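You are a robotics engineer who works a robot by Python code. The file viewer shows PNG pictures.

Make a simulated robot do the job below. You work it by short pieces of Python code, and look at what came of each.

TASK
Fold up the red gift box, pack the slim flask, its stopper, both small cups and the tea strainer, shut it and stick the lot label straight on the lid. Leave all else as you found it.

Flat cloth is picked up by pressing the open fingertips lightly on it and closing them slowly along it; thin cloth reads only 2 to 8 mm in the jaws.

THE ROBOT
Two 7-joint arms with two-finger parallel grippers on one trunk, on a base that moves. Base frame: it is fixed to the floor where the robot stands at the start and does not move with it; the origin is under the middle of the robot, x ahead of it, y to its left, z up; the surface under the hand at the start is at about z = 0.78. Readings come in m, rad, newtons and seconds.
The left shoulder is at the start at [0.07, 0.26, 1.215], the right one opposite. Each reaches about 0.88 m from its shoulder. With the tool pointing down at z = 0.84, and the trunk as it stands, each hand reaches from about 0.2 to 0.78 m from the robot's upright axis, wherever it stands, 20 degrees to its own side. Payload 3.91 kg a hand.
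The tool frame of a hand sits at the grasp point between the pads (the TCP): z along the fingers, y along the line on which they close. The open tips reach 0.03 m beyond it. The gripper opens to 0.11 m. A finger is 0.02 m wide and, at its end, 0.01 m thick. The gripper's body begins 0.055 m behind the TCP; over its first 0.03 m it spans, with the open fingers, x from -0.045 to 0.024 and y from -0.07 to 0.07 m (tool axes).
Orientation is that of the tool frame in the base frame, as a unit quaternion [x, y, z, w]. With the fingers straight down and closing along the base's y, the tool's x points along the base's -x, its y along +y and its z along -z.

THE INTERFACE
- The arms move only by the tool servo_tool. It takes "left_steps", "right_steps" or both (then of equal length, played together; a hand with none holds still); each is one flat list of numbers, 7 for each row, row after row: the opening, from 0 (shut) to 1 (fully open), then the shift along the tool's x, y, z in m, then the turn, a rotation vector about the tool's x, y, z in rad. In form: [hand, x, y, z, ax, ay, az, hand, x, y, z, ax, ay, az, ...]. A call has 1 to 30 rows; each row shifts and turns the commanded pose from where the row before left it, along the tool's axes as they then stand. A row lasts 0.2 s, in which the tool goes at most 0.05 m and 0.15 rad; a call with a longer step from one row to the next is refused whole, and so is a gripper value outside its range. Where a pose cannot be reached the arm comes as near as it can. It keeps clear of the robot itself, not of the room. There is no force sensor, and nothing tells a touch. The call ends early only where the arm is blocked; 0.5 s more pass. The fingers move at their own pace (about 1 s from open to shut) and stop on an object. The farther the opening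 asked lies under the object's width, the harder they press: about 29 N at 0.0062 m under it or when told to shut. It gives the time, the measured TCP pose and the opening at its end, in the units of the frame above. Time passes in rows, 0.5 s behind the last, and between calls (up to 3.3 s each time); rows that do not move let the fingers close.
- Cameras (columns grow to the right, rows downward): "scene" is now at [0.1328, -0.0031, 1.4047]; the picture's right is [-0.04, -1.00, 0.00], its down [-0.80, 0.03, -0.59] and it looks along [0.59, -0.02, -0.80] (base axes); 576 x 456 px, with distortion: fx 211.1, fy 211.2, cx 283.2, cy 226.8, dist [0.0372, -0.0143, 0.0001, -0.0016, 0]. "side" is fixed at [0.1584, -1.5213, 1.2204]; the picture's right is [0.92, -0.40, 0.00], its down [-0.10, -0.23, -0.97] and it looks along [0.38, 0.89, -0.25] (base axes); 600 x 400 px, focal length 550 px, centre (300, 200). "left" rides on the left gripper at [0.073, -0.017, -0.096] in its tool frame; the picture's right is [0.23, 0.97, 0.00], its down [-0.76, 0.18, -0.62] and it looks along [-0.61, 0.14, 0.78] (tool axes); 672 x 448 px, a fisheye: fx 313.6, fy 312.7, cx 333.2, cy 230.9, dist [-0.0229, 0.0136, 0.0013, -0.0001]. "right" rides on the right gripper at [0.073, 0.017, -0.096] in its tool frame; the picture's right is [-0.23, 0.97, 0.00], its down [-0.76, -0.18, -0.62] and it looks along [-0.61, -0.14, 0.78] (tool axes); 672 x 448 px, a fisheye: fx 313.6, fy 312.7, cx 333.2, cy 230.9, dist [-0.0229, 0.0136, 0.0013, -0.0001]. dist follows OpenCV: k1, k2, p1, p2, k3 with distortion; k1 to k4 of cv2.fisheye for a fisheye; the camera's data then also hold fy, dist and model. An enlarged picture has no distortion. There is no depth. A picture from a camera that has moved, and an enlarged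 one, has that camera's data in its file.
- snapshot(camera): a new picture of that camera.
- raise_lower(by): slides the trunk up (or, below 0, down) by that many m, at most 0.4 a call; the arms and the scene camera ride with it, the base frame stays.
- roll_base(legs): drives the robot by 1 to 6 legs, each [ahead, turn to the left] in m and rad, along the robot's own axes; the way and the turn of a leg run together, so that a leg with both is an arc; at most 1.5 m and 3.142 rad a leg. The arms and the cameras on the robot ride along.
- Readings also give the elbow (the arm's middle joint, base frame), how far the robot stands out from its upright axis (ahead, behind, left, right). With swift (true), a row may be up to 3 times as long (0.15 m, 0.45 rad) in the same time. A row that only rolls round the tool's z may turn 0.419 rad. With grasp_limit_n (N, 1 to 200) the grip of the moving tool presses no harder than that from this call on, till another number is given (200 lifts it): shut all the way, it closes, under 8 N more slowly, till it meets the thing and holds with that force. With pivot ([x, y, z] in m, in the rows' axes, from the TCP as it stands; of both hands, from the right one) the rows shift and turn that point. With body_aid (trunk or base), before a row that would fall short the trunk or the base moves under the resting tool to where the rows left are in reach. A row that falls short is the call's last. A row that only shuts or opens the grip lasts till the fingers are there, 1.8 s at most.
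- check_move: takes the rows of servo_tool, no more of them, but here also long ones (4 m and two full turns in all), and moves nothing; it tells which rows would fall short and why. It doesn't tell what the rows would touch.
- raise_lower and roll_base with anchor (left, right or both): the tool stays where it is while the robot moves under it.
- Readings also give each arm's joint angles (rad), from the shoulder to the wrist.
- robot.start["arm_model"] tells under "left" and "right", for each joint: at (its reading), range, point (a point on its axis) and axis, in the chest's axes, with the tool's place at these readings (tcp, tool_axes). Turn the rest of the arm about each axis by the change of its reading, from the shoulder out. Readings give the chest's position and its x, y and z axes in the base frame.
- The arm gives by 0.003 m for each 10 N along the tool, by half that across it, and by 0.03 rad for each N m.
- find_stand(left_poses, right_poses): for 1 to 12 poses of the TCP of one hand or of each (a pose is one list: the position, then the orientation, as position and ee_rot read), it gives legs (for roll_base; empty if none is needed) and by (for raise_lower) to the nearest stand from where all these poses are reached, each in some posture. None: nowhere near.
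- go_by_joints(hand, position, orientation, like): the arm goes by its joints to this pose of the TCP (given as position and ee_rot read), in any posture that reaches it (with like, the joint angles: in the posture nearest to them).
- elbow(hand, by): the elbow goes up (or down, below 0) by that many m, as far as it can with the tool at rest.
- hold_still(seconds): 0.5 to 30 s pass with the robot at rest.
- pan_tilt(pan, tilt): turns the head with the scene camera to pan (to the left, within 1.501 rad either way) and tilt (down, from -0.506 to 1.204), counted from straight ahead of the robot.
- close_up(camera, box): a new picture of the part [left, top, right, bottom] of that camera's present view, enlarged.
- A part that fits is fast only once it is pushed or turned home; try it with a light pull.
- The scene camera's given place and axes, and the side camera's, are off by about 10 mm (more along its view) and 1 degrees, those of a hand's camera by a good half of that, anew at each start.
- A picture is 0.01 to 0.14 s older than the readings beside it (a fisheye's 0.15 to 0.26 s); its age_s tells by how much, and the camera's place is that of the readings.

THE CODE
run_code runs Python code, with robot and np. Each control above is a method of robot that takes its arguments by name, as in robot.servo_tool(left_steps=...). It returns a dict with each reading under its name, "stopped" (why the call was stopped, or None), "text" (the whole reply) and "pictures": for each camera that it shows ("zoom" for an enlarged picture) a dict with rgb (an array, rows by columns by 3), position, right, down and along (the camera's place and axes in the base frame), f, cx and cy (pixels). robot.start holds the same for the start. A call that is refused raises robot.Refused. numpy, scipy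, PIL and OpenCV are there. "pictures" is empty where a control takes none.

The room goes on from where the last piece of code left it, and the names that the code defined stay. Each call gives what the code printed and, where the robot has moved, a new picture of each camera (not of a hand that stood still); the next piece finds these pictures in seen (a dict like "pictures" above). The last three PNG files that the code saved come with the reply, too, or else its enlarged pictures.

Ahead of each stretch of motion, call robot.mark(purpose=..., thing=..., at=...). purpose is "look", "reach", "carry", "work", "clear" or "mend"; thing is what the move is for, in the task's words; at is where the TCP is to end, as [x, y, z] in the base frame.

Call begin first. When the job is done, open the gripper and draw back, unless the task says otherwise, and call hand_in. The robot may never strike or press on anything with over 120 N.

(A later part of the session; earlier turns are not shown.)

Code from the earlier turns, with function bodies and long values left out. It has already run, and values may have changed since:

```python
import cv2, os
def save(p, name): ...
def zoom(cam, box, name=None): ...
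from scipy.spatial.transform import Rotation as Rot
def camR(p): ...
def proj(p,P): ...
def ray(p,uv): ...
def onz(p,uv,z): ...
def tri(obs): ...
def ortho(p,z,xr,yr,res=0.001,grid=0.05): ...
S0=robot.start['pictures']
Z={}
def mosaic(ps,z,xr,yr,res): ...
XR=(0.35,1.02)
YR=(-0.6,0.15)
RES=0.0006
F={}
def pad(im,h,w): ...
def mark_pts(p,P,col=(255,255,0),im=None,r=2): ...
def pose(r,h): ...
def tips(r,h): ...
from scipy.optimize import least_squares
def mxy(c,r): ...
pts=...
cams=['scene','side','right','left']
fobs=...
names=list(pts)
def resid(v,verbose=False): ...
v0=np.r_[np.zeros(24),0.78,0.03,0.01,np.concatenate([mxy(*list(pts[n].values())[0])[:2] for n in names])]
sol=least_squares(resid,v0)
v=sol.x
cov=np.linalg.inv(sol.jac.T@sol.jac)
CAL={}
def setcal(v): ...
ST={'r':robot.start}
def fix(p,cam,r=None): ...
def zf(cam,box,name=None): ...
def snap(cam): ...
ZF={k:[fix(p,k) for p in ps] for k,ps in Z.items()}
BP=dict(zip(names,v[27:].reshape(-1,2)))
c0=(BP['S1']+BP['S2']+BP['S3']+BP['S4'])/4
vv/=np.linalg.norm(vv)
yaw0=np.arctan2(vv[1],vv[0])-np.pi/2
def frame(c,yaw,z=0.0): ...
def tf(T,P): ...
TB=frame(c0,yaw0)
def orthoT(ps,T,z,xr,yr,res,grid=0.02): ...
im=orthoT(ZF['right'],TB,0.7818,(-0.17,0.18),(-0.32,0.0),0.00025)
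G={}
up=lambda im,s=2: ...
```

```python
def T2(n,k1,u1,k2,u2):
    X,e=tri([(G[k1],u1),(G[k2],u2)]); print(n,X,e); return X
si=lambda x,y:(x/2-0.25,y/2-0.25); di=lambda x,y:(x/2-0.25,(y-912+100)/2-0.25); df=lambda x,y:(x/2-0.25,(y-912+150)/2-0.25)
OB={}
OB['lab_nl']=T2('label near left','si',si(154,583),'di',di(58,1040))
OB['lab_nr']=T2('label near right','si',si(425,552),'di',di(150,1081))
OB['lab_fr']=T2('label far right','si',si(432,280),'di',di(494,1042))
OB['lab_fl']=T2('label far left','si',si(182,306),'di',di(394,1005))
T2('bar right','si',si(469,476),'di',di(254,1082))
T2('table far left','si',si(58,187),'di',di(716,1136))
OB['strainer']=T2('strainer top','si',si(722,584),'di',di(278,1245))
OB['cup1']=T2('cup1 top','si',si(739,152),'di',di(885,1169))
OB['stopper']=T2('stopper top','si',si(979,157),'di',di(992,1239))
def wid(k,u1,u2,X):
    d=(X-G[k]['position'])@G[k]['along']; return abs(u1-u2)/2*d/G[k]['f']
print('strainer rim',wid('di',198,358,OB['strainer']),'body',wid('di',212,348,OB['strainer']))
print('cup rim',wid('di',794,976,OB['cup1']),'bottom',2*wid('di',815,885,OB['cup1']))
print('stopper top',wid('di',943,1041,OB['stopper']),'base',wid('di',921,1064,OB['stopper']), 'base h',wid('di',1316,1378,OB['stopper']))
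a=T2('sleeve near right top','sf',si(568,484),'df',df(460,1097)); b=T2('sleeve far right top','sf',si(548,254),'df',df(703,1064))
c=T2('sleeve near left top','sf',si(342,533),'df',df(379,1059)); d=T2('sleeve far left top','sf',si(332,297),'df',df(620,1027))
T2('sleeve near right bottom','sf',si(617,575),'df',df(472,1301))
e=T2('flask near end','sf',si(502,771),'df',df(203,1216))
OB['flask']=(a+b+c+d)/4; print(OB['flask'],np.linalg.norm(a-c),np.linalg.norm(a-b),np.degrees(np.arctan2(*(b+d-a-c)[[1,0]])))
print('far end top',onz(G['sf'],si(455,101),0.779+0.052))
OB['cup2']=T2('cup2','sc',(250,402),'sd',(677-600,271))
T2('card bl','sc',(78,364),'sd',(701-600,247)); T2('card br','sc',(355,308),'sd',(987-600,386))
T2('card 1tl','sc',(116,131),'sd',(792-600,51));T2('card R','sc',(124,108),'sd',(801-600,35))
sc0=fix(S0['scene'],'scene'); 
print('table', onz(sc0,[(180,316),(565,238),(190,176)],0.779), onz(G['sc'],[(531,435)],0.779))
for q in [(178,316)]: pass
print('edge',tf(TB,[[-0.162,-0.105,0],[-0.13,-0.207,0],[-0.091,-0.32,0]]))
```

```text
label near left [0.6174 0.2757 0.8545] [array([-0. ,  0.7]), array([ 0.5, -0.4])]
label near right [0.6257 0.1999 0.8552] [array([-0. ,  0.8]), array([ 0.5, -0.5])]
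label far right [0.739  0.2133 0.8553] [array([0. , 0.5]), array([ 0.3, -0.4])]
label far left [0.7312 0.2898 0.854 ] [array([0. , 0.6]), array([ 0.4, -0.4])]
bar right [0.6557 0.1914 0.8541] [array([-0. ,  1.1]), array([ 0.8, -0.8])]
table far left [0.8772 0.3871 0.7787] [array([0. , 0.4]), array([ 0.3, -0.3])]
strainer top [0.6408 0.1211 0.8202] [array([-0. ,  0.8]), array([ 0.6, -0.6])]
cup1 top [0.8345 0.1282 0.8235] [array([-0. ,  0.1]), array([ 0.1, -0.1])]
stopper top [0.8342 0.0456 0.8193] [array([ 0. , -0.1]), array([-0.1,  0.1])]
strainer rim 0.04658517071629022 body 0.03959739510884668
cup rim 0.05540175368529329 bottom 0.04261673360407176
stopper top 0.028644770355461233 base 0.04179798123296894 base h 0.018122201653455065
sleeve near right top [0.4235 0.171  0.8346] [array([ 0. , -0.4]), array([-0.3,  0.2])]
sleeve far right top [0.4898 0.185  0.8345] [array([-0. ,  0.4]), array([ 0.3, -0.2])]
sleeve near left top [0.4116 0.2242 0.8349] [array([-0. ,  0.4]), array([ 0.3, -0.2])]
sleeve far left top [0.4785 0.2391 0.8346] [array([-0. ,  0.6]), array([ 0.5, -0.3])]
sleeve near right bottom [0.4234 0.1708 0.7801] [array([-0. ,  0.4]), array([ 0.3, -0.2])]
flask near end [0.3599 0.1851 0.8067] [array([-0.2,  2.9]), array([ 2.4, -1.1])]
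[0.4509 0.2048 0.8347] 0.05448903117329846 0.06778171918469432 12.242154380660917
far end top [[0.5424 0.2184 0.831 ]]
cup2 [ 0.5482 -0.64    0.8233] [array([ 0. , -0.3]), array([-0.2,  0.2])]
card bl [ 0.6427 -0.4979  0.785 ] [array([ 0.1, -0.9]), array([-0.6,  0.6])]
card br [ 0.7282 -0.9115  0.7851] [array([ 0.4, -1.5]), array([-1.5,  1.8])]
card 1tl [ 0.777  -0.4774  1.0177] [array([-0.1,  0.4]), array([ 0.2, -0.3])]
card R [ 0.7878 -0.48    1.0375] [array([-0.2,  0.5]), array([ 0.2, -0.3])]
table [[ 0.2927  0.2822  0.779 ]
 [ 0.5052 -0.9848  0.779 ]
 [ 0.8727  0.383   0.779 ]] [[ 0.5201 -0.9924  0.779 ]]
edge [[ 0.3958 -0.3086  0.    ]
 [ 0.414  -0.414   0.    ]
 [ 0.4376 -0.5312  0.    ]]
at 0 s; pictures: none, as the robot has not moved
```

```python
lib=r'''
import numpy as np, cv2
from scipy.spatial.transform import Rotation as Rot, Slerp
from scipy.optimize import least_squares
D=np.radians
def Rx(a): return Rot.from_euler('x',a,degrees=True).as_matrix()
def Ry(a): return Rot.from_euler('y',a,degrees=True).as_matrix()
def Rz(a): return Rot.from_euler('z',a,degrees=True).as_matrix()
RD=np.diag([-1.,1,-1])
def H(R=None,p=(0,0,0)):
    T=np.eye(4); T[:3,3]=p
    if R is not None: T[:3,:3]=R
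    return T
def about(axis,pt,deg):
    R=Rot.from_rotvec(np.array(axis,float)*D(deg)).as_matrix(); pt=np.array(pt,float); return H(R,pt-R@pt)
def rodr(a,t):
    K=np.array([[0,-a[2],a[1]],[a[2],0,-a[0]],[-a[1],a[0],0]]); return np.eye(3)+np.sin(t)*K+(1-np.cos(t))*K@K
AM={h:{k:np.array(v,float) for k,v in robot.start['arm_model'][h].items()} for h in('left','right')}
for h in AM: AM[h]['axis']/=np.linalg.norm(AM[h]['axis'],axis=1,keepdims=True)
def fk(h,q,C):
    m=AM[h]; T=C.copy(); pts=[]; axs=[]
    for i in range(7):
        pts.append(T[:3,:3]@m['point'][i]+T[:3,3]); axs.append(T[:3,:3]@m['axis'][i])
        R=rodr(m['axis'][i],q[i]-m['at'][i]); T=T@H(R,m['point'][i]-R@m['point'][i])
    return T@H(Rot.from_matrix(m['tool_axes'].T).as_matrix(),m['tcp']),np.array(pts),np.array(axs)
def chest(r): return H(Rot.from_matrix(np.array(r['chest axes']).T).as_matrix(),r['chest position'])
def ik(h,T,q0,C,it=60,center=0.0):
    q=np.array(q0,float); lo,hi=AM[h]['range'].T; lo=lo+0.01; hi=hi-0.01
    for k in range(it):
        F,pts,axs=fk(h,q,C)
        e=np.r_[T[:3,3]-F[:3,3],0.3*Rot.from_matrix(T[:3,:3]@F[:3,:3].T).as_rotvec()]
        if np.linalg.norm(e)<2e-4 and (center==0 or k>8): break
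        J=np.vstack([np.cross(axs,F[:3,3]-pts).T,0.3*axs.T]); free=np.ones(7,bool)
        g=-center*((q-(lo+hi)/2)/((hi-lo)/2))**5 if k<8 else np.zeros(7)
        for _ in range(4):
            Jf=J*free; Ji=Jf.T@np.linalg.inv(Jf@Jf.T+1e-4*np.eye(6)); dq=Ji@e+(np.eye(7)-Ji@Jf)@(g*free)
            bad=free&(((q+dq<lo)&(q<=lo+1e-6))|((q+dq>hi)&(q>=hi-1e-6)))
            if not bad.any(): break
            free&=~bad
        q=np.clip(q+dq*min(1,0.3/max(1e-9,np.abs(dq).max())),lo,hi)
    return q,np.linalg.norm(e),pts
# ---- box model (mm in the box frame, w=0 on the table) ----
TH=3.0
def mir(P): return [(u,-v) for u,v in P]
ear=[(84.5,130),(84.5,203),(88,207),(145,207),(157,184),(160.5,130)]
dust=[(163.5,122),(168,138),(178,155),(192,169),(210,183),(231,194),(290,194),(314,122)]
PAN={'floor':[(-81.3,-133),(-81.3,133),(81.3,133),(81.3,-133)],
 'F':[(-81.3,-130),(-81.3,130),(-162.3,130),(-162.3,-130)],'B':[(81.3,-130),(81.3,130),(162.3,130),(162.3,-130)],
 'FL':[(-u,v) for u,v in ear],'FR':[(-u,-v) for u,v in ear],'BL':ear,'BR':mir(ear),
 'lid':[(162.3,-122),(162.3,122),(321.5,122),(321.5,-122)],'DL':dust,'DR':mir(dust),
 'T':[(321.5,-117),(321.5,117),(382,117),(392,112),(397,101),(397,-101),(392,-112),(382,-117)],
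 'SL':[(-83,133),(83,133),(83,214),(-83,214)],'ML':[(-78.5,214),(78.5,214),(78.5,220),(-78.5,220)],'IL':[(-78.5,220),(78.5,220),(75.5,299.5),(-75.5,299.5)]}
for k in 'SMI': PAN[k+'R']=mir(PAN[k+'L'])
HW=1.5
HIN={'F':('floor',(0,1,0),(-81.3,0)),'B':('floor',(0,-1,0),(81.3,0)),'FL':('F',(1,0,0),(0,130)),'FR':('F',(-1,0,0),(0,-130)),'BL':('B',(1,0,0),(0,130)),'BR':('B',(-1,0,0),(0,-130)),
 'lid':('B',(0,-1,0),(162.3,0)),'DL':('lid',(1,0,0),(0,122)),'DR':('lid',(-1,0,0),(0,-122)),'T':('lid',(0,-1,0),(321.5,0)),
 'SL':('floor',(1,0,0),(0,133)),'ML':('SL',(1,0,0),(0,214)),'IL':('ML',(1,0,0),(0,220)),'SR':('floor',(-1,0,0),(0,-133)),'MR':('SR',(-1,0,0),(0,-214)),'IR':('MR',(-1,0,0),(0,-220))}
def panelT(TBx,A):
    T={'floor':TBx}
    for k,(par,ax,pt) in HIN.items(): T[k]=T[par]@about(ax,(pt[0]/1e3,pt[1]/1e3,HW/1e3),A.get(k,0))
    return T
def tf(T,P): return np.array(P,float)@T[:3,:3].T+T[:3,3]
def outline(TBx,A,w=TH):
    T=panelT(TBx,A); return {k:tf(T[k],np.c_[np.array(P),np.full(len(P),w)]/1e3) for k,P in PAN.items()}
def _samp(P,step=4):
    P=np.array(P,float); out=[]
    for a,b in zip(P,np.roll(P,-1,0)):
        n=max(2,int(np.linalg.norm(b-a)/2)); out+=list(np.linspace(a,b,n,endpoint=False))
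    for u in np.arange(P[:,0].min(),P[:,0].max(),step):
        for v in np.arange(P[:,1].min(),P[:,1].max(),step):
            if cv2.pointPolygonTest(P.astype(np.float32),(float(u),float(v)),False)>0: out.append((u,v))
    out=np.array(out); return np.c_[out,np.full(len(out),TH/2)]/1e3
SAMP={k:_samp(P) for k,P in PAN.items()}
def sdbox(P,c,hs):
    q=np.abs(P-c)-hs; return np.linalg.norm(np.maximum(q,0),axis=1)+np.minimum(q.max(1),0)
def sdcyl(P,z0,z1,r):
    q=np.c_[np.hypot(P[:,0],P[:,1])-r,np.abs(P[:,2]-(z0+z1)/2)-(z1-z0)/2]; return np.linalg.norm(np.maximum(q,0),axis=1)+np.minimum(q.max(1),0)
def handsd(h,T,wd,P):
    P=(P-T[:3,3])@T[:3,:3]; o={}; w=wd/2; s=-1 if h=='left' else 1
    for n,sg in(('f+',1),('f-',-1)):
        o[n]=np.minimum.reduce([sdbox(P,(0,sg*(w+0.005),0.015),(0.01,0.005,0.015)),sdbox(P,(0,sg*(w+0.0075),-0.02),(0.0115,0.0075,0.022)),sdbox(P,(0,sg*(w+0.008),-0.051),(0.013,0.009,0.009))])
    o['body']=np.minimum(sdbox(P,(-0.0105,0,-0.07),(0.0345,0.07,0.015)),sdbox(P,(-0.0105,0,-0.088),(0.036,0.07,0.018)))
    o['cam']=np.minimum(np.linalg.norm(P-(0.085,s*0.02,-0.111),axis=1)-0.026,sdbox(P,(0.055,s*0.013,-0.125),(0.025,0.014,0.02)))
    o['wrist']=np.minimum(sdcyl(P,-0.16,-0.1,0.04),sdcyl(P,-0.23,-0.15,0.05))
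    return o
def handpts(h,T,wd):
    g=np.array([[a,b,c] for a in(-1,0,1) for b in(-1,-.5,0,.5,1) for c in(-1,0,1)],float); w=wd/2; s=-1 if h=='left' else 1
    o={}
    for n,sg in(('f+',1),('f-',-1)):
        o[n]=np.vstack([g*(0.01,0.005,0.015)+(0,sg*(w+0.005),0.015),g*(0.0115,0.0075,0.022)+(0,sg*(w+0.0075),-0.02),g*(0.013,0.009,0.009)+(0,sg*(w+0.008),-0.051)])
    o['body']=g*(0.0345,0.07,0.025)+(-0.0105,0,-0.08)
    gs=g[np.abs(g).sum(1)>0]; o['cam']=gs/np.linalg.norm(gs,axis=1,keepdims=True)*0.026+(0.085,s*0.02,-0.111)
    a=np.linspace(0,2*np.pi,16,endpoint=False); o['wrist']=np.vstack([np.c_[r*np.cos(a),r*np.sin(a),np.full(16,z)] for r,z in((.04,-.11),(.04,-.135),(.05,-.16),(.05,-.19),(.05,-.23))])
    return {k:tf(T,v) for k,v in o.items()}
'''
open('lib1.py','w').write(lib); exec(lib)
ZT=0.779
C0=chest(robot.start)
for h in AM:
    F_,pts_,ax_=fk(h,robot.start[h+'_joint angles'],C0); print(F_[:3,3],robot.start[h+'_position'],pts_[3],robot.start[h+'_elbow'])
TB=frame(c0,yaw0,0.7788)
def draw_box(p,TBx,A,im=None,col=(255,255,0),keys=None,s=1,w=TH):
    im=(p['rgb'].copy() if s==1 else up(p['rgb'],s)) if im is None else im
    for k,P in outline(TBx,A,w).items():
        if keys and k not in keys: continue
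        for a,b in zip(P,np.roll(P,-1,0)):
            Q=np.linspace(a,b,12)
            if (((Q-p['position'])@p['along'])<0.01).any(): continue
            uv=(proj(p,Q)+0.5)*s-0.5
            if np.abs(uv).max()<1e4: cv2.polylines(im,[np.round(uv*16).astype(np.int32)],False,col,1,cv2.LINE_AA,4)
    return im
def draw_hand(p,h,T,wd,im=None,s=1):
    im=(p['rgb'].copy() if s==1 else up(p['rgb'],s)) if im is None else im
    for k,P in handpts(h,T,wd).items():
        for u in (proj(p,P)+0.5)*s-0.5:
            if np.abs(u).max()<1e4: cv2.circle(im,(int(u[0]),int(u[1])),1,(0,255,255),-1)
    return im
def TP(r,h): p,R=pose(r,h); return H(R,p)
a=zf('side',[150,40,330,200]); b=zf('scene',[110,60,470,300])
ia=draw_box(a,TB,{},s=2); ib=draw_box(b,TB,{},s=2)
for h in AM: draw_hand(a,h,TP(robot.start,h),0.11,ia,2); draw_hand(b,h,TP(robot.start,h),0.11,ib,2)
save(ia,'a.png'); save(ib,'b.png')
```

```text
[0.5758 0.2623 1.0514] [0.5757, 0.2642, 1.0513] [0.395  0.4191 1.3293] [0.3966, 0.4174, 1.3294]
[ 0.5709 -0.2724  0.9877] [0.5702, -0.271, 0.987] [ 0.4017 -0.4366  1.2743] [0.4008, -0.4342, 1.2736]
at 0 s; pictures: a.png, b.png
```

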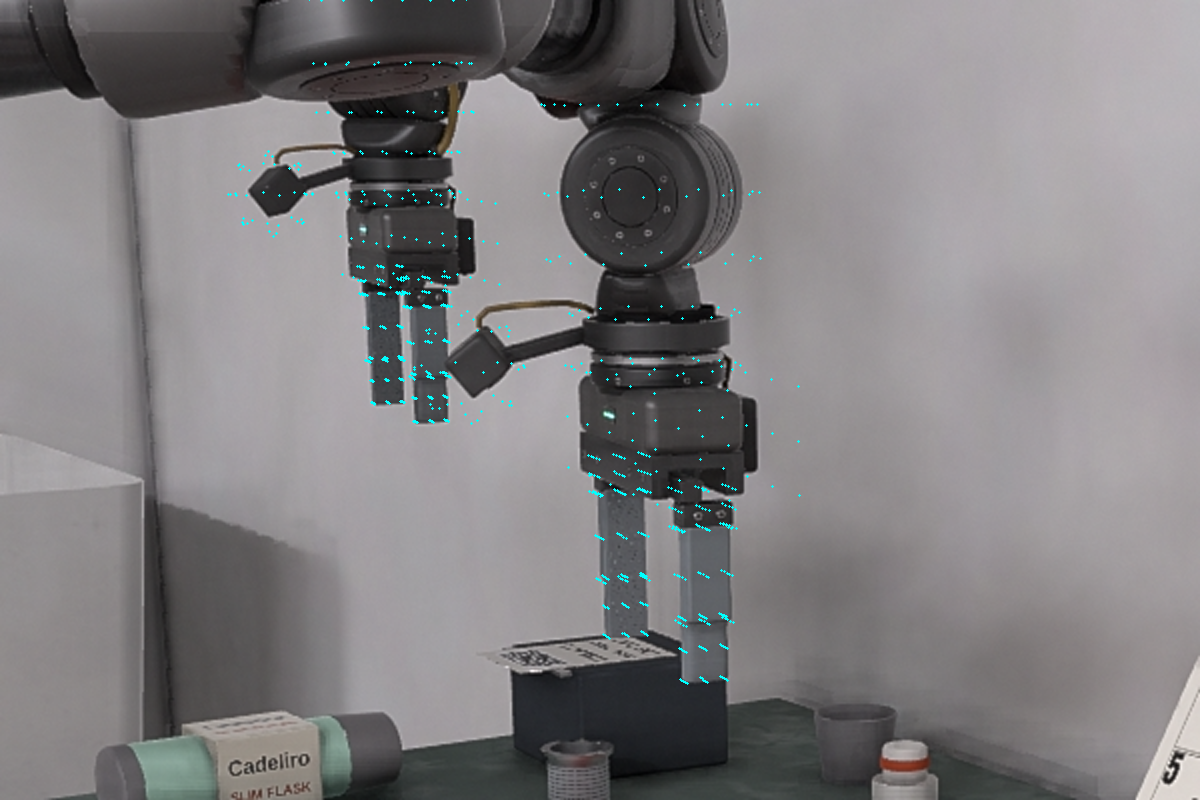

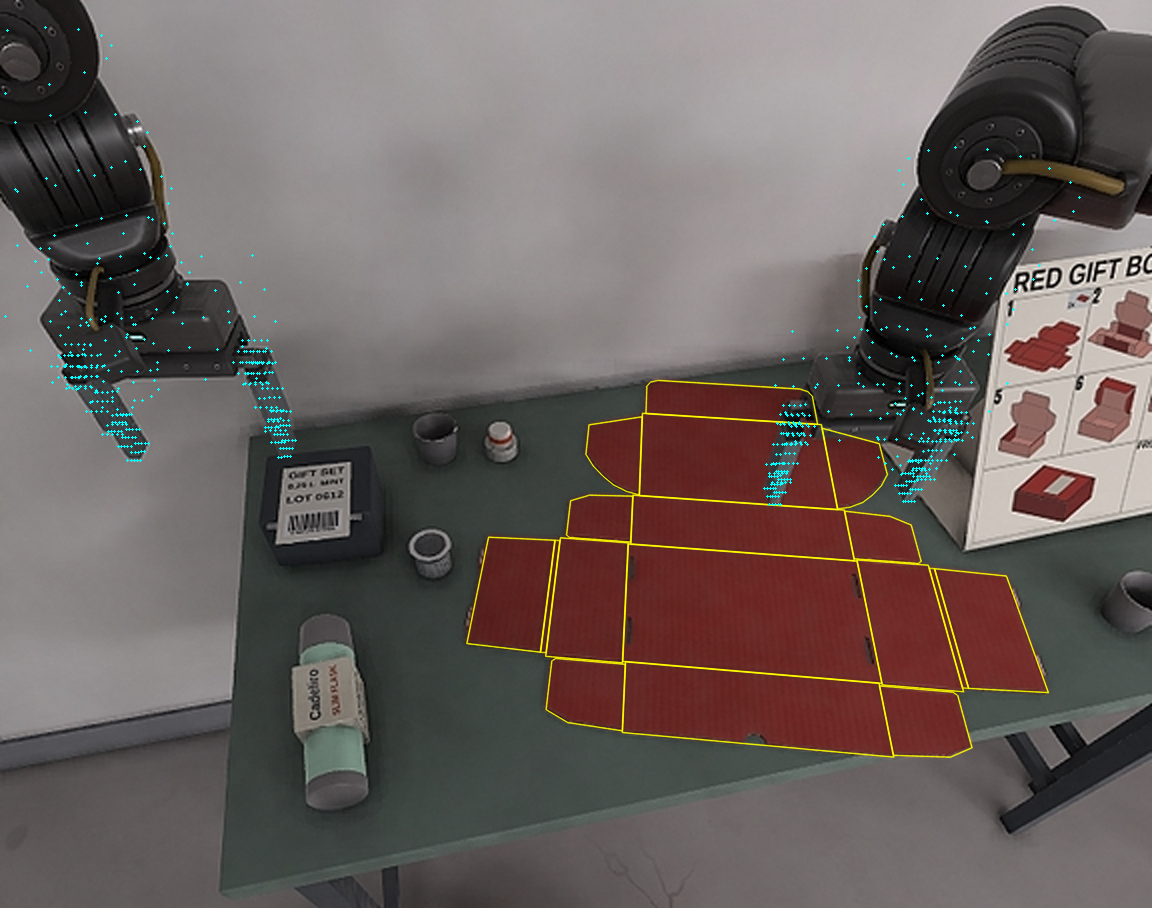

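```python
lib2=r'''
def ori(tilt=0,az=0,spin=0): return Rz(az)@Ry(-tilt)@Rz(-az)@Rz(spin)@RD
def tipT(Tb,p,R,off=(0,0,30)):
    "tool pose whose point off (tool mm) is at p (mm in frame Tb)"
    return Tb@H(R,np.array(p,float)/1e3-R@np.array(off,float)/1e3)
def bestik(h,T,C,n=12,seed=0):
    rs=np.random.RandomState(seed); lo,hi=AM[h]['range'].T; best=None
    for i in range(n):
        q0=AM[h]['at']+rs.randn(7)*0.35; q0[6]=rs.uniform(-2.8,2.8); q0[4]=rs.uniform(-1.3,0.3); q0=np.clip(q0,lo+0.1,hi-0.1)
        q,e,pts=ik(h,T,q0,C,center=0.1); m=np.minimum(q-lo,hi-q).min()
        sc=(e<1e-3,m if e<1e-3 else -e)
        if best is None or sc>best[0]: best=(sc,q,e,pts)
    return best
'''
open('lib2.py','w').write(lib2); exec(lib2)
TT=frame((0.378,-0.2),D(10.1))
e1=[zf('scene',b) for b in ([170,265,290,325],[260,255,380,315],[380,230,500,290])]
save(np.vstack([orthoT(e1,TT,ZT,(-0.04,0.04),(-0.45,0.55),0.0008,0.05),orthoT(ZF['right'],TT,ZT,(-0.04,0.04),(-0.45,0.55),0.0008,0.05),orthoT(ZF['side'],TT,ZT,(-0.04,0.04),(-0.45,0.55),0.0008,0.05)]),'a.png')
TG=frame((0.417,-0.2),D(10.1),0.7788)
keys=[('right','hold45',(10,-10,3),ori(42,0,0)),('right','seesaw',(-70,-10,-3),ori(42,0,0)),('right','front0',(-145,-80,-15),ori(40,0,0)),('right','side0',(-60,-320,-15),ori(45,0,0)),('right','side1',(0,-115,30),ori(0,0,0)),
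('left','back0',(150,125,10),ori(63,-90,90)),('left','back1',(55,122,65),ori(70,-90,90)),('left','hold',(0,50,3),ori(0,0,-90)),('left','side0',(-60,320,-15),ori(45,0,0)),('left','side1',(0,115,30),ori(0,0,0))]
for bx,bz in((0,0),(0,0.12),(-0.12,0.05)):
    C=H(None,(bx,0,1.215+bz)); print(bx,bz)
    for h,n,p,R in keys:
        sc,q,e,pts=bestik(h,tipT(TG,p,R),C,6); print('  ',h,n,'%.3f'%e,np.round(q,2),'elbow',np.round(pts[3],2),'wr',np.round(pts[4],2))
```

```text
0 0
   right hold45 0.000 [ 0.51  0.83 -1.56  2.29  0.75 -1.26  0.68] elbow [ 0.21 -0.52  0.97] wr [ 0.23 -0.29  0.92]
   right seesaw 0.000 [-0.42  0.42 -0.54  2.43  0.57 -1.13 -0.08] elbow [-0.05 -0.4   0.88] wr [ 0.13 -0.26  0.92]
   right front0 0.000 [-0.28  1.06 -1.14  2.45  0.91 -0.87  0.35] elbow [ 0.03 -0.58  1.01] wr [ 0.08 -0.36  0.94]
   right side0 0.000 [ 0.6   1.51 -1.66  1.88  0.27 -0.24  1.35] elbow [ 0.1  -0.64  1.17] wr [ 0.21 -0.58  0.97]
   right side1 0.000 [ 1.72  0.72 -2.27  2.02 -0.97 -0.15  2.6 ] elbow [ 0.37 -0.49  1.24] wr [ 0.45 -0.32  1.11]
   left back0 0.000 [ 1.02  0.42 -1.66  1.44 -0.22  0.15 -2.18] elbow [0.37 0.39 1.02] wr [0.49 0.21 0.93]
   left back1 0.000 [ 0.94  0.52 -1.65  1.83 -0.1  -0.09 -2.21] elbow [0.34 0.42 1.01] wr [0.41 0.21 0.94]
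   left hold 0.006 [ 1.25 -0.39 -1.66  1.11 -1.46 -0.28  1.68] elbow [0.39 0.09 1.11] wr [ 0.43 -0.14  1.08]
   left side0 0.026 [ 0.89  0.27 -2.21  2.24  0.   -2.    2.31] elbow [0.35 0.34 0.97] wr [0.21 0.15 0.92]
   left side1 0.000 [ 1.56 -0.29 -1.99  1.56 -1.16 -0.   -2.69] elbow [0.42 0.13 1.2 ] wr [ 0.4  -0.09  1.11]
0 0.12
   right hold45 0.000 [ 0.49  0.75 -1.69  1.92  0.61 -0.98  0.97] elbow [ 0.21 -0.5   1.07] wr [ 0.24 -0.3   0.95]
   right seesaw 0.000 [-0.    0.74 -1.29  2.02  0.78 -0.84  0.5 ] elbow [ 0.08 -0.49  1.04] wr [ 0.14 -0.29  0.94]
   right front0 0.000 [-0.06  0.97 -1.4   2.02  0.8  -0.67  0.68] elbow [ 0.06 -0.56  1.1 ] wr [ 0.09 -0.37  0.96]
   right side0 0.000 [ 0.41  1.23 -1.64  1.5   0.44 -0.14  1.35] elbow [ 0.13 -0.61  1.19] wr [ 0.21 -0.57  0.97]
   right side1 0.000 [ 1.27  0.73 -1.99  1.73 -0.98 -0.31  2.35] elbow [ 0.35 -0.49  1.23] wr [ 0.46 -0.33  1.1 ]
   left back0 0.000 [ 0.86  0.24 -1.76  0.98 -0.07  0.4  -2.28] elbow [0.35 0.32 1.09] wr [0.48 0.19 0.94]
   left back1 0.000 [ 0.8   0.41 -1.76  1.47  0.06  0.15 -2.34] elbow [0.32 0.38 1.08] wr [0.39 0.2  0.95]
   left hold 0.004 [ 0.39 -0.39 -0.75  1.04 -0.36 -1.58 -0.2 ] elbow [0.22 0.1  1.03] wr [ 0.38 -0.08  1.  ]
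   left side0 0.000 [ 0.67  0.23 -2.09  1.86 -0.53 -1.86  2.75] elbow [0.29 0.32 1.03] wr [0.21 0.12 0.95]
   left side1 0.000 [ 1.31 -0.33 -2.16  1.28 -1.03 -0.1  -2.88] elbow [0.4  0.11 1.23] wr [ 0.4  -0.09  1.11]
-0.12 0.05
   right hold45 0.000 [ 0.68  0.74 -1.34  1.86 -0.24 -0.99  1.49] elbow [ 0.14 -0.49  1.04] wr [ 0.26 -0.3   0.97]
   right seesaw 0.000 [ 0.77  0.84 -1.77  2.05  0.25 -1.08  1.33] elbow [ 0.14 -0.52  1.06] wr [ 0.18 -0.32  0.96]
   right front0 0.000 [ 0.66  1.06 -1.83  2.12  0.45 -0.91  1.17] elbow [ 0.07 -0.58  1.09] wr [ 0.11 -0.39  0.95]
   right side0 0.000 [ 0.69  1.22 -1.52  1.49  0.04 -0.14  1.42] elbow [ 0.05 -0.61  1.14] wr [ 0.21 -0.57  0.97]
   right side1 0.000 [ 1.51  0.57 -2.09  1.41 -1.01  0.03  2.26] elbow [ 0.28 -0.44  1.23] wr [ 0.44 -0.31  1.11]
   left back0 0.000 [ 1.05  0.02 -1.94  0.47  0.04  0.76 -1.95] elbow [0.27 0.24 1.07] wr [0.45 0.17 0.93]
   left back1 0.000 [ 0.99  0.35 -1.64  1.27 -0.13  0.31 -2.2 ] elbow [0.25 0.36 1.06] wr [0.38 0.19 0.96]
   left hold 0.053 [ 0.88 -0.39 -0.51  0.53 -1.15 -1.37  0.41] elbow [0.25 0.1  1.09] wr [ 0.43 -0.03  1.03]
   left side0 0.000 [ 0.81  0.37 -1.87  1.96 -0.25 -1.72  2.23] elbow [0.21 0.37 1.01] wr [0.18 0.14 0.94]
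   left side1 0.000 [ 1.25 -0.33 -1.63  0.73 -1.38 -0.23  2.79] elbow [0.28 0.11 1.16] wr [ 0.41 -0.08  1.1 ]
at 0 s; pictures: a.png
```

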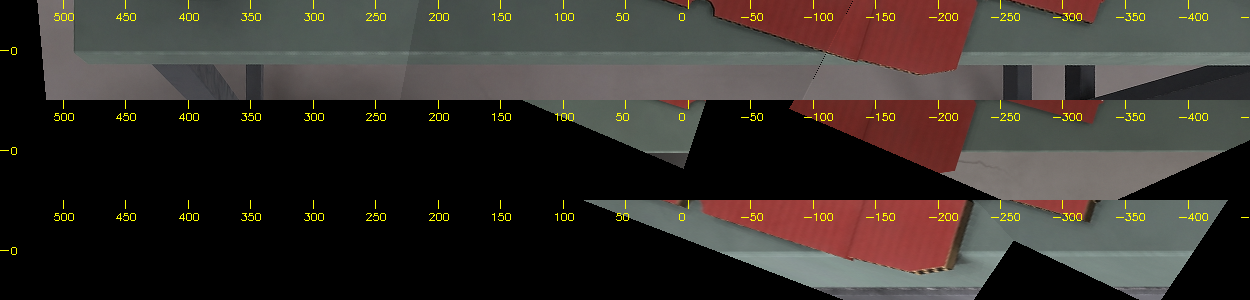

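```python
a=zf('right',[60,0,560,40]); b=zf('left',[160,0,660,40])
th=np.linspace(0,2*np.pi,60)
ia=mark_pts(a,np.c_[-0.08+0.29*np.cos(th),-0.29+0.29*np.sin(th),0*th])
save(np.hstack([ia,b['rgb']]),'a.png')
TT=frame((0.3765,-0.2),D(10.15))
for dist,bz in((0.48,0.05),(0.53,0.05)):
    C=TG@H(None,(-dist,0,1.215+bz-0.7788)); print(dist,bz,C[:3,3])
    for h,n,p,R in keys:
        sc,q,e,pts=bestik(h,tipT(TG,p,R),C,8); print('  ',h,n,'%.3f'%e,np.round(q,2),'elbow',np.round(pts[3],2),'wr',np.round(pts[4],2))
```

```text
0.48 0.05 [-0.0556 -0.2842  1.265 ]
   right hold45 0.000 [ 0.74  0.2  -1.75  1.74  0.61 -1.52  1.14] elbow [ 0.31 -0.53  0.98] wr [ 0.27 -0.31  0.93]
   right seesaw 0.000 [ 0.94  0.09 -2.24  1.87  0.82 -1.72  1.42] elbow [ 0.35 -0.49  1.03] wr [ 0.22 -0.32  0.92]
   right front0 0.000 [ 0.41  0.34 -1.41  2.08 -1.06 -1.83  2.46] elbow [ 0.23 -0.6   0.93] wr [ 0.21 -0.37  0.95]
   right side0 0.000 [ 0.72  0.96 -2.06  2.08  0.93 -0.98  1.03] elbow [ 0.25 -0.79  1.08] wr [ 0.22 -0.62  0.93]
   right side1 0.000 [ 1.32  0.28 -1.76  1.61 -1.32 -0.25  2.9 ] elbow [ 0.43 -0.54  1.17] wr [ 0.46 -0.31  1.1 ]
   left back0 0.000 [ 1.08  0.33 -2.01  0.58  0.05  1.08 -2.1 ] elbow [0.26 0.13 1.08] wr [0.45 0.15 0.94]
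   left back1 0.000 [ 1.04  0.69 -1.71  1.31 -0.24  0.74 -2.36] elbow [0.19 0.24 1.1 ] wr [0.37 0.17 0.97]
   left hold 0.000 [ 1.47  0.01 -2.16  1.49 -0.98 -0.05  1.49] elbow [0.34 0.03 1.21] wr [ 0.41 -0.15  1.08]
   left side0 0.000 [ 0.71  0.97 -2.04  2.08  0.92 -0.98  1.03] elbow [0.06 0.3  1.08] wr [0.09 0.12 0.93]
   left side1 0.000 [ 1.35  0.27 -1.82  1.62 -1.27 -0.22  2.92] elbow [0.31 0.12 1.18] wr [ 0.41 -0.08  1.1 ]
0.53 0.05 [-0.1048 -0.2929  1.265 ]
   right hold45 0.000 [ 0.72  0.21 -1.46  1.63 -0.09 -1.42  1.55] elbow [ 0.27 -0.54  0.99] wr [ 0.29 -0.31  0.95]
   right seesaw 0.000 [ 0.78  0.23 -1.77  1.81  0.14 -1.58  1.63] elbow [ 0.27 -0.55  0.99] wr [ 0.22 -0.32  0.94]
   right front0 0.000 [ 0.77  0.38 -1.85  2.04 -0.3  -1.66  2.12] elbow [ 0.27 -0.6   1.  ] wr [ 0.2  -0.39  0.95]
   right side0 0.000 [ 0.72  0.98 -1.83  1.99  0.51 -0.98  1.29] elbow [ 0.21 -0.8   1.08] wr [ 0.23 -0.62  0.94]
   right side1 0.000 [ 1.35  0.23 -1.78  1.39 -1.27 -0.16  2.73] elbow [ 0.38 -0.53  1.18] wr [ 0.45 -0.32  1.11]
   left back0 0.029 [ 1.08  0.23 -1.97  0.34 -0.    1.21 -2.11] elbow [0.23 0.04 1.06] wr [0.42 0.12 0.94]
   left back1 0.000 [ 1.08  0.57 -1.71  1.06 -0.28  0.88 -2.37] elbow [0.17 0.2  1.1 ] wr [0.37 0.16 0.98]
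   left hold 0.000 [ 1.4   0.01 -2.02  1.24 -1.09 -0.02  1.26] elbow [0.29 0.02 1.19] wr [ 0.41 -0.15  1.08]
   left side0 0.000 [ 0.82  0.97 -1.97  1.99  0.55 -0.98  1.33] elbow [0.03 0.29 1.09] wr [0.1  0.13 0.94]
   left side1 0.000 [ 1.41  0.21 -1.9   1.41 -1.19 -0.1   2.78] elbow [0.27 0.09 1.2 ] wr [ 0.4  -0.08  1.11]
at 0 s; pictures: a.png
```

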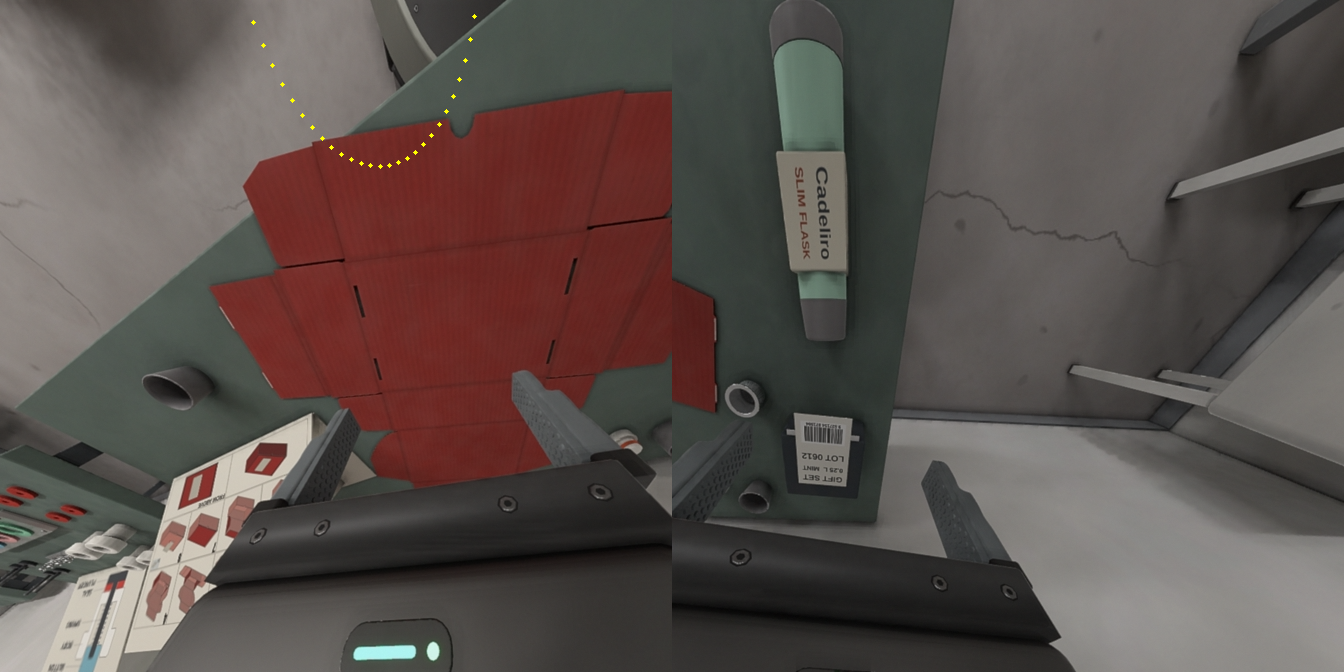

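```python
lib3=r'''
CMD={h:TP(robot.start,h) for h in('left','right')}; GR={'left':1.0,'right':1.0}
LOG=[]
def interp(T0,T1,t,off=(0,0,0)):
    off=np.array(off,float)/1e3
    R=T0[:3,:3]@Rot.from_rotvec(t*Rot.from_matrix(T0[:3,:3].T@T1[:3,:3]).as_rotvec()).as_matrix()
    p=(1-t)*(T0[:3,3]+T0[:3,:3]@off)+t*(T1[:3,3]+T1[:3,:3]@off)
    return H(R,p-R@off)
def dist(T0,T1): return np.linalg.norm(T1[:3,3]-T0[:3,3]),np.linalg.norm(Rot.from_matrix(T0[:3,:3].T@T1[:3,:3]).as_rotvec())
def path(h,keys,start=None,off=(0,0,30)):
    "keys: (T, opening 0..1 or None, mm per row) or (T, opening, -n rows)"
    T0,g0=start or (CMD[h],GR[h]); out=[]
    for T,g,sp in keys:
        g=g0 if g is None else g; T=T0 if T is None else T; d,a=dist(T0,T)
        n=int(max(-sp if sp<0 else np.ceil(d*1e3/sp),np.ceil(a/0.145),np.ceil(d/0.046),1))
        out+=[(interp(T0,T,(i+1)/n,off),g0+(g-g0)*(i+1)/n) for i in range(n)]; T0,g0=T,g
    return out
def smooth(h,P,it=1,start=None,keep=1):
    P=[start or (CMD[h],GR[h])]+list(P)
    for _ in range(it):
        Q=list(P)
        for i in range(1,len(P)-keep): Q[i]=(interp(P[i][0],interp(P[i-1][0],P[i+1][0],0.5),0.5),P[i][1])
        P=Q
    return P[1:]
def rows(h,P,T0=None):
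    T0=CMD[h] if T0 is None else T0; out=[]
    for T,g in P:
        d=np.linalg.inv(T0)@T; out+=[float(np.clip(g,0,1))]+[float(x) for x in d[:3,3]]+[float(x) for x in Rot.from_matrix(d[:3,:3]).as_rotvec()]; T0=T
    return out
def report(r):
    ST['r']=r; LOG.append({k:v for k,v in r.items() if k!='pictures'})
    s='t=%.1f stopped=%s chest z %.3f'%(r['time_s'],r['stopped'],r['chest position'][2])
    for h in CMD:
        T=TP(r,h); s+='\n %s pos %s err(mm) %s rot(deg) %s w %.4f q %s elbow %s'%(h,T[:3,3],np.round((T[:3,3]-CMD[h][:3,3])*1e3,1),np.round(np.degrees(Rot.from_matrix(T[:3,:3]@CMD[h][:3,:3].T).as_rotvec()),1),r[h+'_width'],np.round(r[h+'_joint angles'],2),np.round(r[h+'_elbow'],2))
    print(s)
def run(left=None,right=None,**kw):
    PP={h:list(p) for h,p in(('left',left),('right',right)) if p}; n=max(len(p) for p in PP.values())
    for p in PP.values(): p+=[p[-1]]*(n-len(p))
    k=int(np.ceil(n/30)); cuts=np.linspace(0,n,k+1).round().astype(int)
    for a,b in zip(cuts[:-1],cuts[1:]):
        r=robot.servo_tool(**{h+'_steps':rows(h,p[a:b]) for h,p in PP.items()},**kw)
        for h,p in PP.items(): CMD[h],GR[h]=p[b-1]
        bad=r['stopped'] or any(dist(TP(r,h),CMD[h])[0]>0.012 or dist(TP(r,h),CMD[h])[1]>0.08 for h in PP)
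        if bad: print('SHORT in rows',a,b,r['text']); break
    report(r); return r
def check(left=None,right=None,step=1):
    PP={h:list(p) for h,p in(('left',left),('right',right)) if p}; n=max(len(p) for p in PP.values())
    for p in PP.values(): p+=[p[-1]]*(n-len(p))
    idx=np.unique(np.linspace(0,n-1,min(n,30)).round().astype(int))
    r=robot.check_move(**{h+'_steps':rows(h,[p[i] for i in idx]) for h,p in PP.items()}); print(n,'rows:',r['text'])
def simik(h,P,C=None,q=None,every=4):
    C=chest(ST['r']) if C is None else C; q=np.array(ST['r'][h+'_joint angles'] if q is None else q)
    for i,(T,g) in enumerate(P):
        q,e,pts=ik(h,T,q,C,center=0.02)
        if i%every==0 or i==len(P)-1 or e>1e-3: print('  ',i,'%.3f'%e,np.round(q,2),'elbow',np.round(pts[3],2))
    return q
# ---- things in the room, as distance functions (m) ----
def _cylsd(c,r,hgt): return lambda P: sdcyl(P-(c[0],c[1],ZT),0,hgt,r)
def _boxsd(T,hs): return lambda P: sdbox((P-T[:3,3])@T[:3,:3],(0,0,0),hs)
_a=np.array([0.6427,-0.4979,0.785]); _b=np.array([0.7282,-0.9115,0.7851]); _ex=(_b-_a)/np.linalg.norm(_b-_a); _d=np.array([0.7878,-0.48,1.0375])-_a; _ey=_d-_ex*(_d@_ex); _ey/=np.linalg.norm(_ey)
ENV={'table':_boxsd(TT@H(None,(0.297,-0.14,ZT-0.015)),(0.297,0.635,0.015)),'wall':_boxsd(TT@H(None,(0.70,0,1.0)),(0.1,2,1)),
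 'card':_boxsd(H(np.c_[_ex,_ey,np.cross(_ex,_ey)],(_a+_b)/2+_ey*0.15),(0.213,0.155,0.005)),
 'flask':_boxsd(frame((0.4509,0.2048),D(12.2),ZT+0.028),(0.094,0.028,0.028)),'disp':_boxsd(frame((0.695,0.247),D(6.8),ZT+0.038),(0.075,0.06,0.039)),
 'strainer':_cylsd(OB['strainer'],0.0235,0.042),'cup1':_cylsd(OB['cup1'],0.028,0.045),'cup2':_cylsd(OB['cup2'],0.028,0.045),'stopper':_cylsd(OB['stopper'],0.021,0.041)}
def clear(h,P,boxes=None,thr=15,other=None):
    "smallest gaps (mm) between hand parts and the room / box panels along a path; boxes: (TB,A) or one for each row"
    res={}
    def put(k,d,i):
        if d*1e3<thr and (k not in res or d*1e3<res[k][0]): res[k]=(round(float(d*1e3),1),i)
    for i,(T,g) in enumerate(P):
        hp=handpts(h,T,g*0.11)
        for n,f in ENV.items():
            for k,Q in hp.items(): put((k,n),f(Q).min(),i)
        if boxes is not None:
            bx=boxes[min(i,len(boxes)-1)] if isinstance(boxes,list) else boxes
            if bx is not None:
                PT=panelT(*bx)
                for n in PAN:
                    for k,d in handsd(h,T,g*0.11,tf(PT[n],SAMP[n])).items(): put((k,n),d.min()-0.0015,i)
        if other is not None:
            To,go=other[min(i,len(other)-1)]; Q=np.vstack(list(handpts('left' if h=='right' else 'right',To,go*0.11).values()))
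            for k,d in handsd(h,T,g*0.11,Q).items(): put((k,'OTHER'),d.min()-0.02,i)
    print(h,'gaps:',{'%s/%s'%k:v for k,v in res.items()})
'''
open('lib3.py','w').write(lib3); exec(lib3)
TG=TT@H(None,(0.038,0,0.7788)); print(TG[:3,3])
EDGE=(10,0,30)   # the tips' edge on the camera side
Rh=ori(42,0,0)
PR1=path('right',[(tipT(TB,(-68,-10,25),Rh,EDGE),0.9,22),(tipT(TB,(-68,-10,7),Rh,EDGE),None,9),(tipT(TB,(-68,-10,0),Rh,EDGE),None,3.5)])
def blank_at(t):
    s=t*t*(3-2*t); sr=min(1,t/0.8); sr=sr*sr*(3-2*sr); s=0.5*s+0.5*t; sr=0.5*sr+0.5*min(1,t/0.8)
    a=tf(TB,[-0.068,-0.01,0]); b=tf(TG,[-0.068,-0.01,0]); R=Rz(np.degrees(yaw0)+(10.15-np.degrees(yaw0))*sr)
    return H(R,a+(b-a)*s-R@[-0.068,-0.01,0])
BL=[blank_at(t) for t in np.linspace(0,1,17)[1:]]
PR2=[(tipT(b,(-68,-10,0),Rh,EDGE),0.9) for b in BL]
for n,f in ENV.items():
    if n!='table': print(n,np.round([min(f(tf(b,S)).min() for S in SAMP.values())*1e3 for b in [TB]+BL[::2]+BL[-1:]]))
# left hand: on to its waiting place beside the left back ear, camera up
Tl0=CMD['left']; NL=len(PR1)+len(PR2)+6
Tpre=tipT(TG,(150,265,110),ori(63,-90,90))
def lpose(t):
    s=t; R=Rz(10.15*t)@ori(63*np.clip((t-0.35)/0.65,0,1),-90,-270*t)
    return H(R,Tl0[:3,3]+(Tpre[:3,3]-Tl0[:3,3])*np.array([t,t,t**2]))
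PL=[(lpose(t),1-t) for t in np.linspace(0,1,38)[1:]]
print(len(PR1),len(PR2),max(dist(a[0],b[0])[1] for a,b in zip(PL,PL[1:])))
clear('right',PR1+PR2,[(TB,{})]*len(PR1)+[(b,{}) for b in BL]); clear('left',PL,(TG,{}))
simik('right',PR1+PR2); simik('left',PL)
check(left=PL,right=PR1+PR2)
```

```text
[ 0.4139 -0.1933  0.7788]
wall [  5.  10.  24.  44.  68.  95. 121. 144. 160. 165.]
card [24. 26. 31. 37. 44. 51. 63. 76. 92. 97.]
flask [111. 108. 100.  90.  80.  71.  66.  60.  56.  55.]
disp [109. 108. 104.  97. 104. 127. 152. 137. 134. 133.]
strainer [30. 29. 25. 26. 54. 87. 72. 57. 53. 52.]
cup1 [136. 144. 147. 128. 112. 111. 123. 119. 123. 124.]
cup2 [ 86.  87.  91.  97. 105. 114. 123. 130. 134. 136.]
stopper [90. 85. 72. 53. 48. 68. 53. 48. 56. 60.]
15 16 0.1332402960826391
right gaps: {'f+/table': (-0.2, 14), 'f-/table': (-0.2, 14), 'f+/floor': (-1.5, 30), 'f-/floor': (-1.5, 30), 'f+/F': (7.4, 30), 'f-/F': (7.4, 30)}
left gaps: {}
   0 0.000 [ 1.75  0.6  -1.8   1.69 -1.39  0.06  2.67] elbow [ 0.4  -0.45  1.27]
   4 0.002 [ 1.44  0.65 -1.61  2.03 -1.46 -0.55  2.99] elbow [ 0.39 -0.47  1.17]
   5 0.011 [ 1.34  0.67 -1.57  2.06 -1.46 -0.71  2.99] elbow [ 0.38 -0.47  1.14]
   6 0.016 [ 1.22  0.67 -1.52  2.08 -1.46 -0.88  2.99] elbow [ 0.37 -0.47  1.11]
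   7 0.018 [ 1.1   0.66 -1.48  2.09 -1.46 -1.06  2.99] elbow [ 0.35 -0.47  1.08]
   8 0.017 [ 0.99  0.64 -1.44  2.09 -1.46 -1.25  2.99] elbow [ 0.34 -0.46  1.04]
   9 0.014 [ 0.98  0.64 -1.44  2.08 -1.46 -1.26  2.99] elbow [ 0.34 -0.46  1.04]
   10 0.011 [ 0.96  0.63 -1.44  2.07 -1.46 -1.27  2.99] elbow [ 0.34 -0.46  1.03]
   11 0.008 [ 0.95  0.62 -1.44  2.06 -1.46 -1.28  2.99] elbow [ 0.34 -0.46  1.03]
   12 0.007 [ 0.95  0.62 -1.44  2.05 -1.46 -1.29  2.99] elbow [ 0.34 -0.46  1.03]
   13 0.006 [ 0.95  0.61 -1.44  2.05 -1.46 -1.29  2.99] elbow [ 0.34 -0.45  1.03]
   14 0.005 [ 0.94  0.61 -1.44  2.04 -1.46 -1.3   2.99] elbow [ 0.34 -0.45  1.03]
   15 0.005 [ 0.94  0.62 -1.45  2.06 -1.46 -1.3   2.99] elbow [ 0.34 -0.46  1.03]
   16 0.005 [ 0.94  0.63 -1.46  2.09 -1.46 -1.31  2.99] elbow [ 0.33 -0.46  1.02]
   17 0.005 [ 0.93  0.64 -1.48  2.12 -1.46 -1.32  2.99] elbow [ 0.33 -0.46  1.02]
   18 0.004 [ 0.93  0.64 -1.49  2.15 -1.46 -1.33  2.99] elbow [ 0.33 -0.46  1.02]
   19 0.004 [ 0.93  0.65 -1.51  2.19 -1.46 -1.34  2.99] elbow [ 0.33 -0.47  1.02]
   20 0.004 [ 0.92  0.66 -1.54  2.22 -1.46 -1.36  2.99] elbow [ 0.32 -0.47  1.02]
   24 0.000 [ 0.73  0.74 -1.39  2.36 -1.36 -1.44  2.71] elbow [ 0.27 -0.49  0.99]
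   28 0.000 [ 0.7   0.77 -1.48  2.44 -1.27 -1.52  2.65] elbow [ 0.26 -0.5   0.99]
   30 0.000 [ 0.67  0.78 -1.49  2.46 -1.21 -1.56  2.6 ] elbow [ 0.25 -0.5   0.99]
   0 0.000 [ 1.96  0.51 -1.92  1.54 -1.43  0.34  2.45] elbow [0.39 0.42 1.34]
   4 0.000 [ 2.02  0.47 -2.03  1.6  -1.31  0.39  2.05] elbow [0.39 0.41 1.35]
   8 0.000 [ 2.04  0.44 -2.08  1.65 -1.24  0.4   1.63] elbow [0.39 0.4  1.36]
   12 0.000 [ 2.05  0.41 -2.11  1.69 -1.18  0.39  1.21] elbow [0.4  0.39 1.36]
   16 0.000 [ 2.    0.52 -2.06  1.76 -1.05  0.36  0.75] elbow [0.39 0.42 1.34]
   20 0.000 [ 1.91  0.63 -2.01  1.82 -0.91  0.3   0.26] elbow [0.38 0.46 1.31]
   24 0.000 [ 1.79  0.72 -1.95  1.87 -0.76  0.24 -0.27] elbow [0.37 0.49 1.27]
   28 0.000 [ 1.64  0.79 -1.9   1.89 -0.59  0.2  -0.84] elbow [0.36 0.51 1.23]
   32 0.000 [ 1.47  0.83 -1.86  1.89 -0.39  0.18 -1.44] elbow [0.34 0.52 1.18]
   36 0.000 [ 1.29  0.84 -1.84  1.84 -0.17  0.22 -2.05] elbow [0.33 0.52 1.13]
37 rows: right hand would fall short: row 5, 6, 7, 8, 9, 10, 11, 12, 13, 14, 15, 16 (row 5: joint 5, 7 at its end (1 is at the shoulder); short by 0.014 m and 0.052 rad; another posture of the arm reaches the last pose; with body_aid the robot looks for a place from which the rows are in reach)
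at 0 s; pictures: scene, side
```

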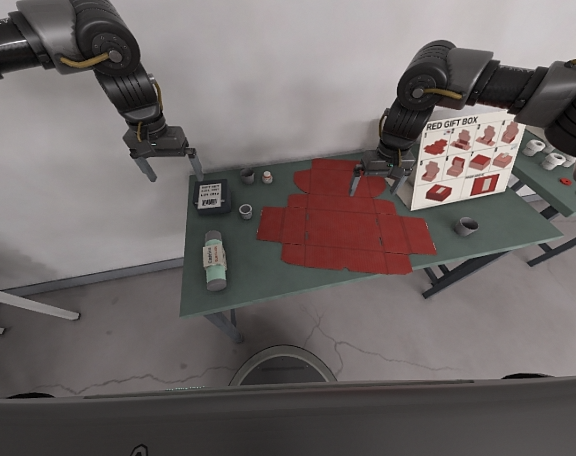

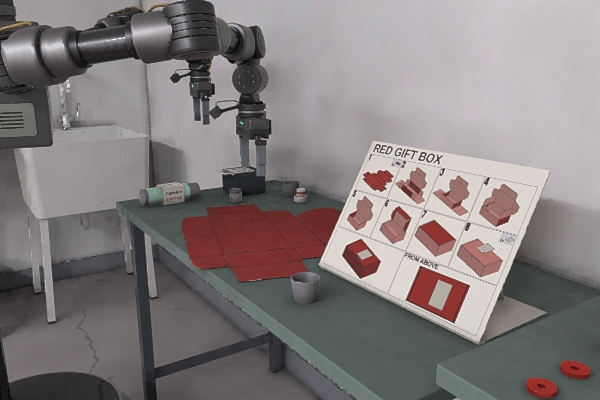

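```python
def mkR(v0,tilt):
    Rh=ori(tilt,0,0)
    P1=path('right',[(tipT(TB,(-68,v0,25),Rh,EDGE),0.9,22),(tipT(TB,(-68,v0,7),Rh,EDGE),None,9),(tipT(TB,(-68,v0,0),Rh,EDGE),None,3.5)])
    P2=[(tipT(b,(-68,v0,0),Rh,EDGE),0.9) for b in BL]
    P3=path('right',[(tipT(TG,(10,v0,0),ori(40,0,0),EDGE),None,20),(tipT(TG,(10,v0,0),ori(0,0,0),EDGE),None,20)],start=P2[-1])
    return P1,P2,P3
for dz,v0,tilt in((0.15,-55,40),(0.15,-55,25)):
    print(dz,v0,tilt); C=C0.copy(); C[2,3]+=dz
    q=np.array(robot.start['right_joint angles'])
    for s in np.linspace(0,dz,8):
        Cs=C0.copy(); Cs[2,3]+=s; q=ik('right',CMD['right'],q,Cs,center=0.02)[0]
    P1,P2,P3=mkR(v0,tilt); simik('right',P1+P2+P3,C,q)
```

```text
0.15 -55 40
   0 0.000 [ 1.49  0.56 -1.92  1.53 -1.14 -0.12  2.55] elbow [ 0.4  -0.44  1.33]
   4 0.000 [ 1.25  0.67 -1.88  1.77 -0.92 -0.69  2.6 ] elbow [ 0.37 -0.47  1.26]
   8 0.000 [ 1.    0.7  -2.08  1.78  0.01 -1.11  2.05] elbow [ 0.32 -0.48  1.19]
   12 0.000 [ 0.9   0.69 -2.01  1.71  0.1  -1.07  1.92] elbow [ 0.3  -0.48  1.16]
   16 0.000 [ 0.84  0.71 -1.98  1.72  0.21 -1.05  1.78] elbow [ 0.29 -0.49  1.15]
   20 0.000 [ 0.79  0.76 -2.03  1.79  0.44 -1.01  1.52] elbow [ 0.27 -0.5   1.15]
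   24 0.000 [ 0.69  0.8  -2.03  1.86  0.63 -0.93  1.25] elbow [ 0.24 -0.51  1.14]
   28 0.000 [ 0.55  0.83 -1.97  1.91  0.77 -0.89  1.03] elbow [ 0.2  -0.52  1.12]
   32 0.000 [ 0.54  0.82 -1.85  1.88  0.62 -0.89  1.09] elbow [ 0.21 -0.52  1.12]
   36 0.000 [ 0.68  0.77 -1.51  1.8  -0.51 -0.9   1.8 ] elbow [ 0.26 -0.5   1.14]
   39 0.000 [ 0.84  0.56 -1.4   1.48 -1.24 -0.57  2.16] elbow [ 0.32 -0.44  1.14]
0.15 -55 25
   0 0.000 [ 1.49  0.55 -1.92  1.5  -1.15 -0.09  2.54] elbow [ 0.41 -0.43  1.33]
   4 0.000 [ 1.26  0.64 -1.87  1.68 -0.97 -0.54  2.6 ] elbow [ 0.37 -0.46  1.26]
   8 0.000 [ 1.01  0.68 -1.82  1.69 -0.67 -0.85  2.42] elbow [ 0.33 -0.48  1.19]
   12 0.000 [ 0.92  0.68 -1.72  1.63 -0.63 -0.86  2.3 ] elbow [ 0.32 -0.48  1.17]
   16 0.000 [ 0.85  0.72 -1.67  1.69 -0.58 -0.89  2.18] elbow [ 0.3  -0.49  1.16]
   20 0.000 [ 0.78  0.78 -1.67  1.8  -0.46 -0.92  1.99] elbow [ 0.27 -0.51  1.16]
   24 0.000 [ 0.71  0.84 -1.69  1.9  -0.31 -0.95  1.79] elbow [ 0.25 -0.52  1.15]
   28 0.000 [ 0.63  0.87 -1.7   1.97 -0.17 -1.    1.64] elbow [ 0.22 -0.53  1.15]
   32 0.000 [ 0.57  0.83 -1.72  1.87  0.3  -0.93  1.27] elbow [ 0.22 -0.52  1.13]
   36 0.000 [ 0.7   0.71 -1.39  1.72 -0.88 -0.83  1.99] elbow [ 0.27 -0.48  1.13]
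   38 0.000 [ 0.82  0.56 -1.36  1.47 -1.26 -0.59  2.14] elbow [ 0.32 -0.44  1.14]
at 0 s; pictures: none, as the robot has not moved
```

```python
robot.mark(purpose='reach',thing='red gift box (flat blank)',at=[float(x) for x in mkR(-55,40)[0][-1][0][:3,3]])
r=robot.raise_lower(by=0.15,anchor='both'); report(r); print(r['text'])
PR1,PR2,_=mkR(-55,40)
check(left=PL,right=PR1+PR2)
```

```text
t=2.9 stopped=None chest z 1.363
 left pos [0.5756 0.2645 1.0508] err(mm) [-0.1  0.3 -0.5] rot(deg) [0. 0. 0.] w 0.1100 q [ 1.68  0.51 -1.96  1.5  -1.24  0.12  2.56] elbow [0.41 0.42 1.39]
 right pos [ 0.5699 -0.2711  0.9868] err(mm) [-0.3 -0.1 -0.2] rot(deg) [0.  0.1 0. ] w 0.1099 q [ 1.51  0.52 -1.88  1.42 -1.23 -0.    2.48] elbow [ 0.41 -0.43  1.33]
time_s: 2.9
left_position: [0.5756, 0.2645, 1.0508]
left_ee_rot: [0.0, 1.0, 0.0, 0.0]
left_width: 0.11
left_joint angles: [1.679, 0.511, -1.958, 1.496, -1.243, 0.119, 2.557]
left_elbow: [0.4129, 0.4189, 1.3869]
right_position: [0.5699, -0.2711, 0.9868]
right_ee_rot: [0.001, 1.0, 0.001, -0.001]
right_width: 0.1099
right_joint angles: [1.511, 0.525, -1.881, 1.422, -1.227, -0.002, 2.475]
right_elbow: [0.4124, -0.4252, 1.3303]
trunk travel left (down, up): [-0.875, 0.065]
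robot x, y, heading: [-0.0002, 0.001, -0.0]
stands out: [0.628, 0.284, 0.501, 0.504]
chest position: [0.0001, -0.0003, 1.3628]
chest axes: [[1.0, 0.0, -0.0002], [0.0, 1.0, 0.0], [0.0002, 0.0, 1.0]]
head pan, tilt: [-0.038, 0.934]
37 rows: every row is in reach
at 3 s; pictures: scene, side
```

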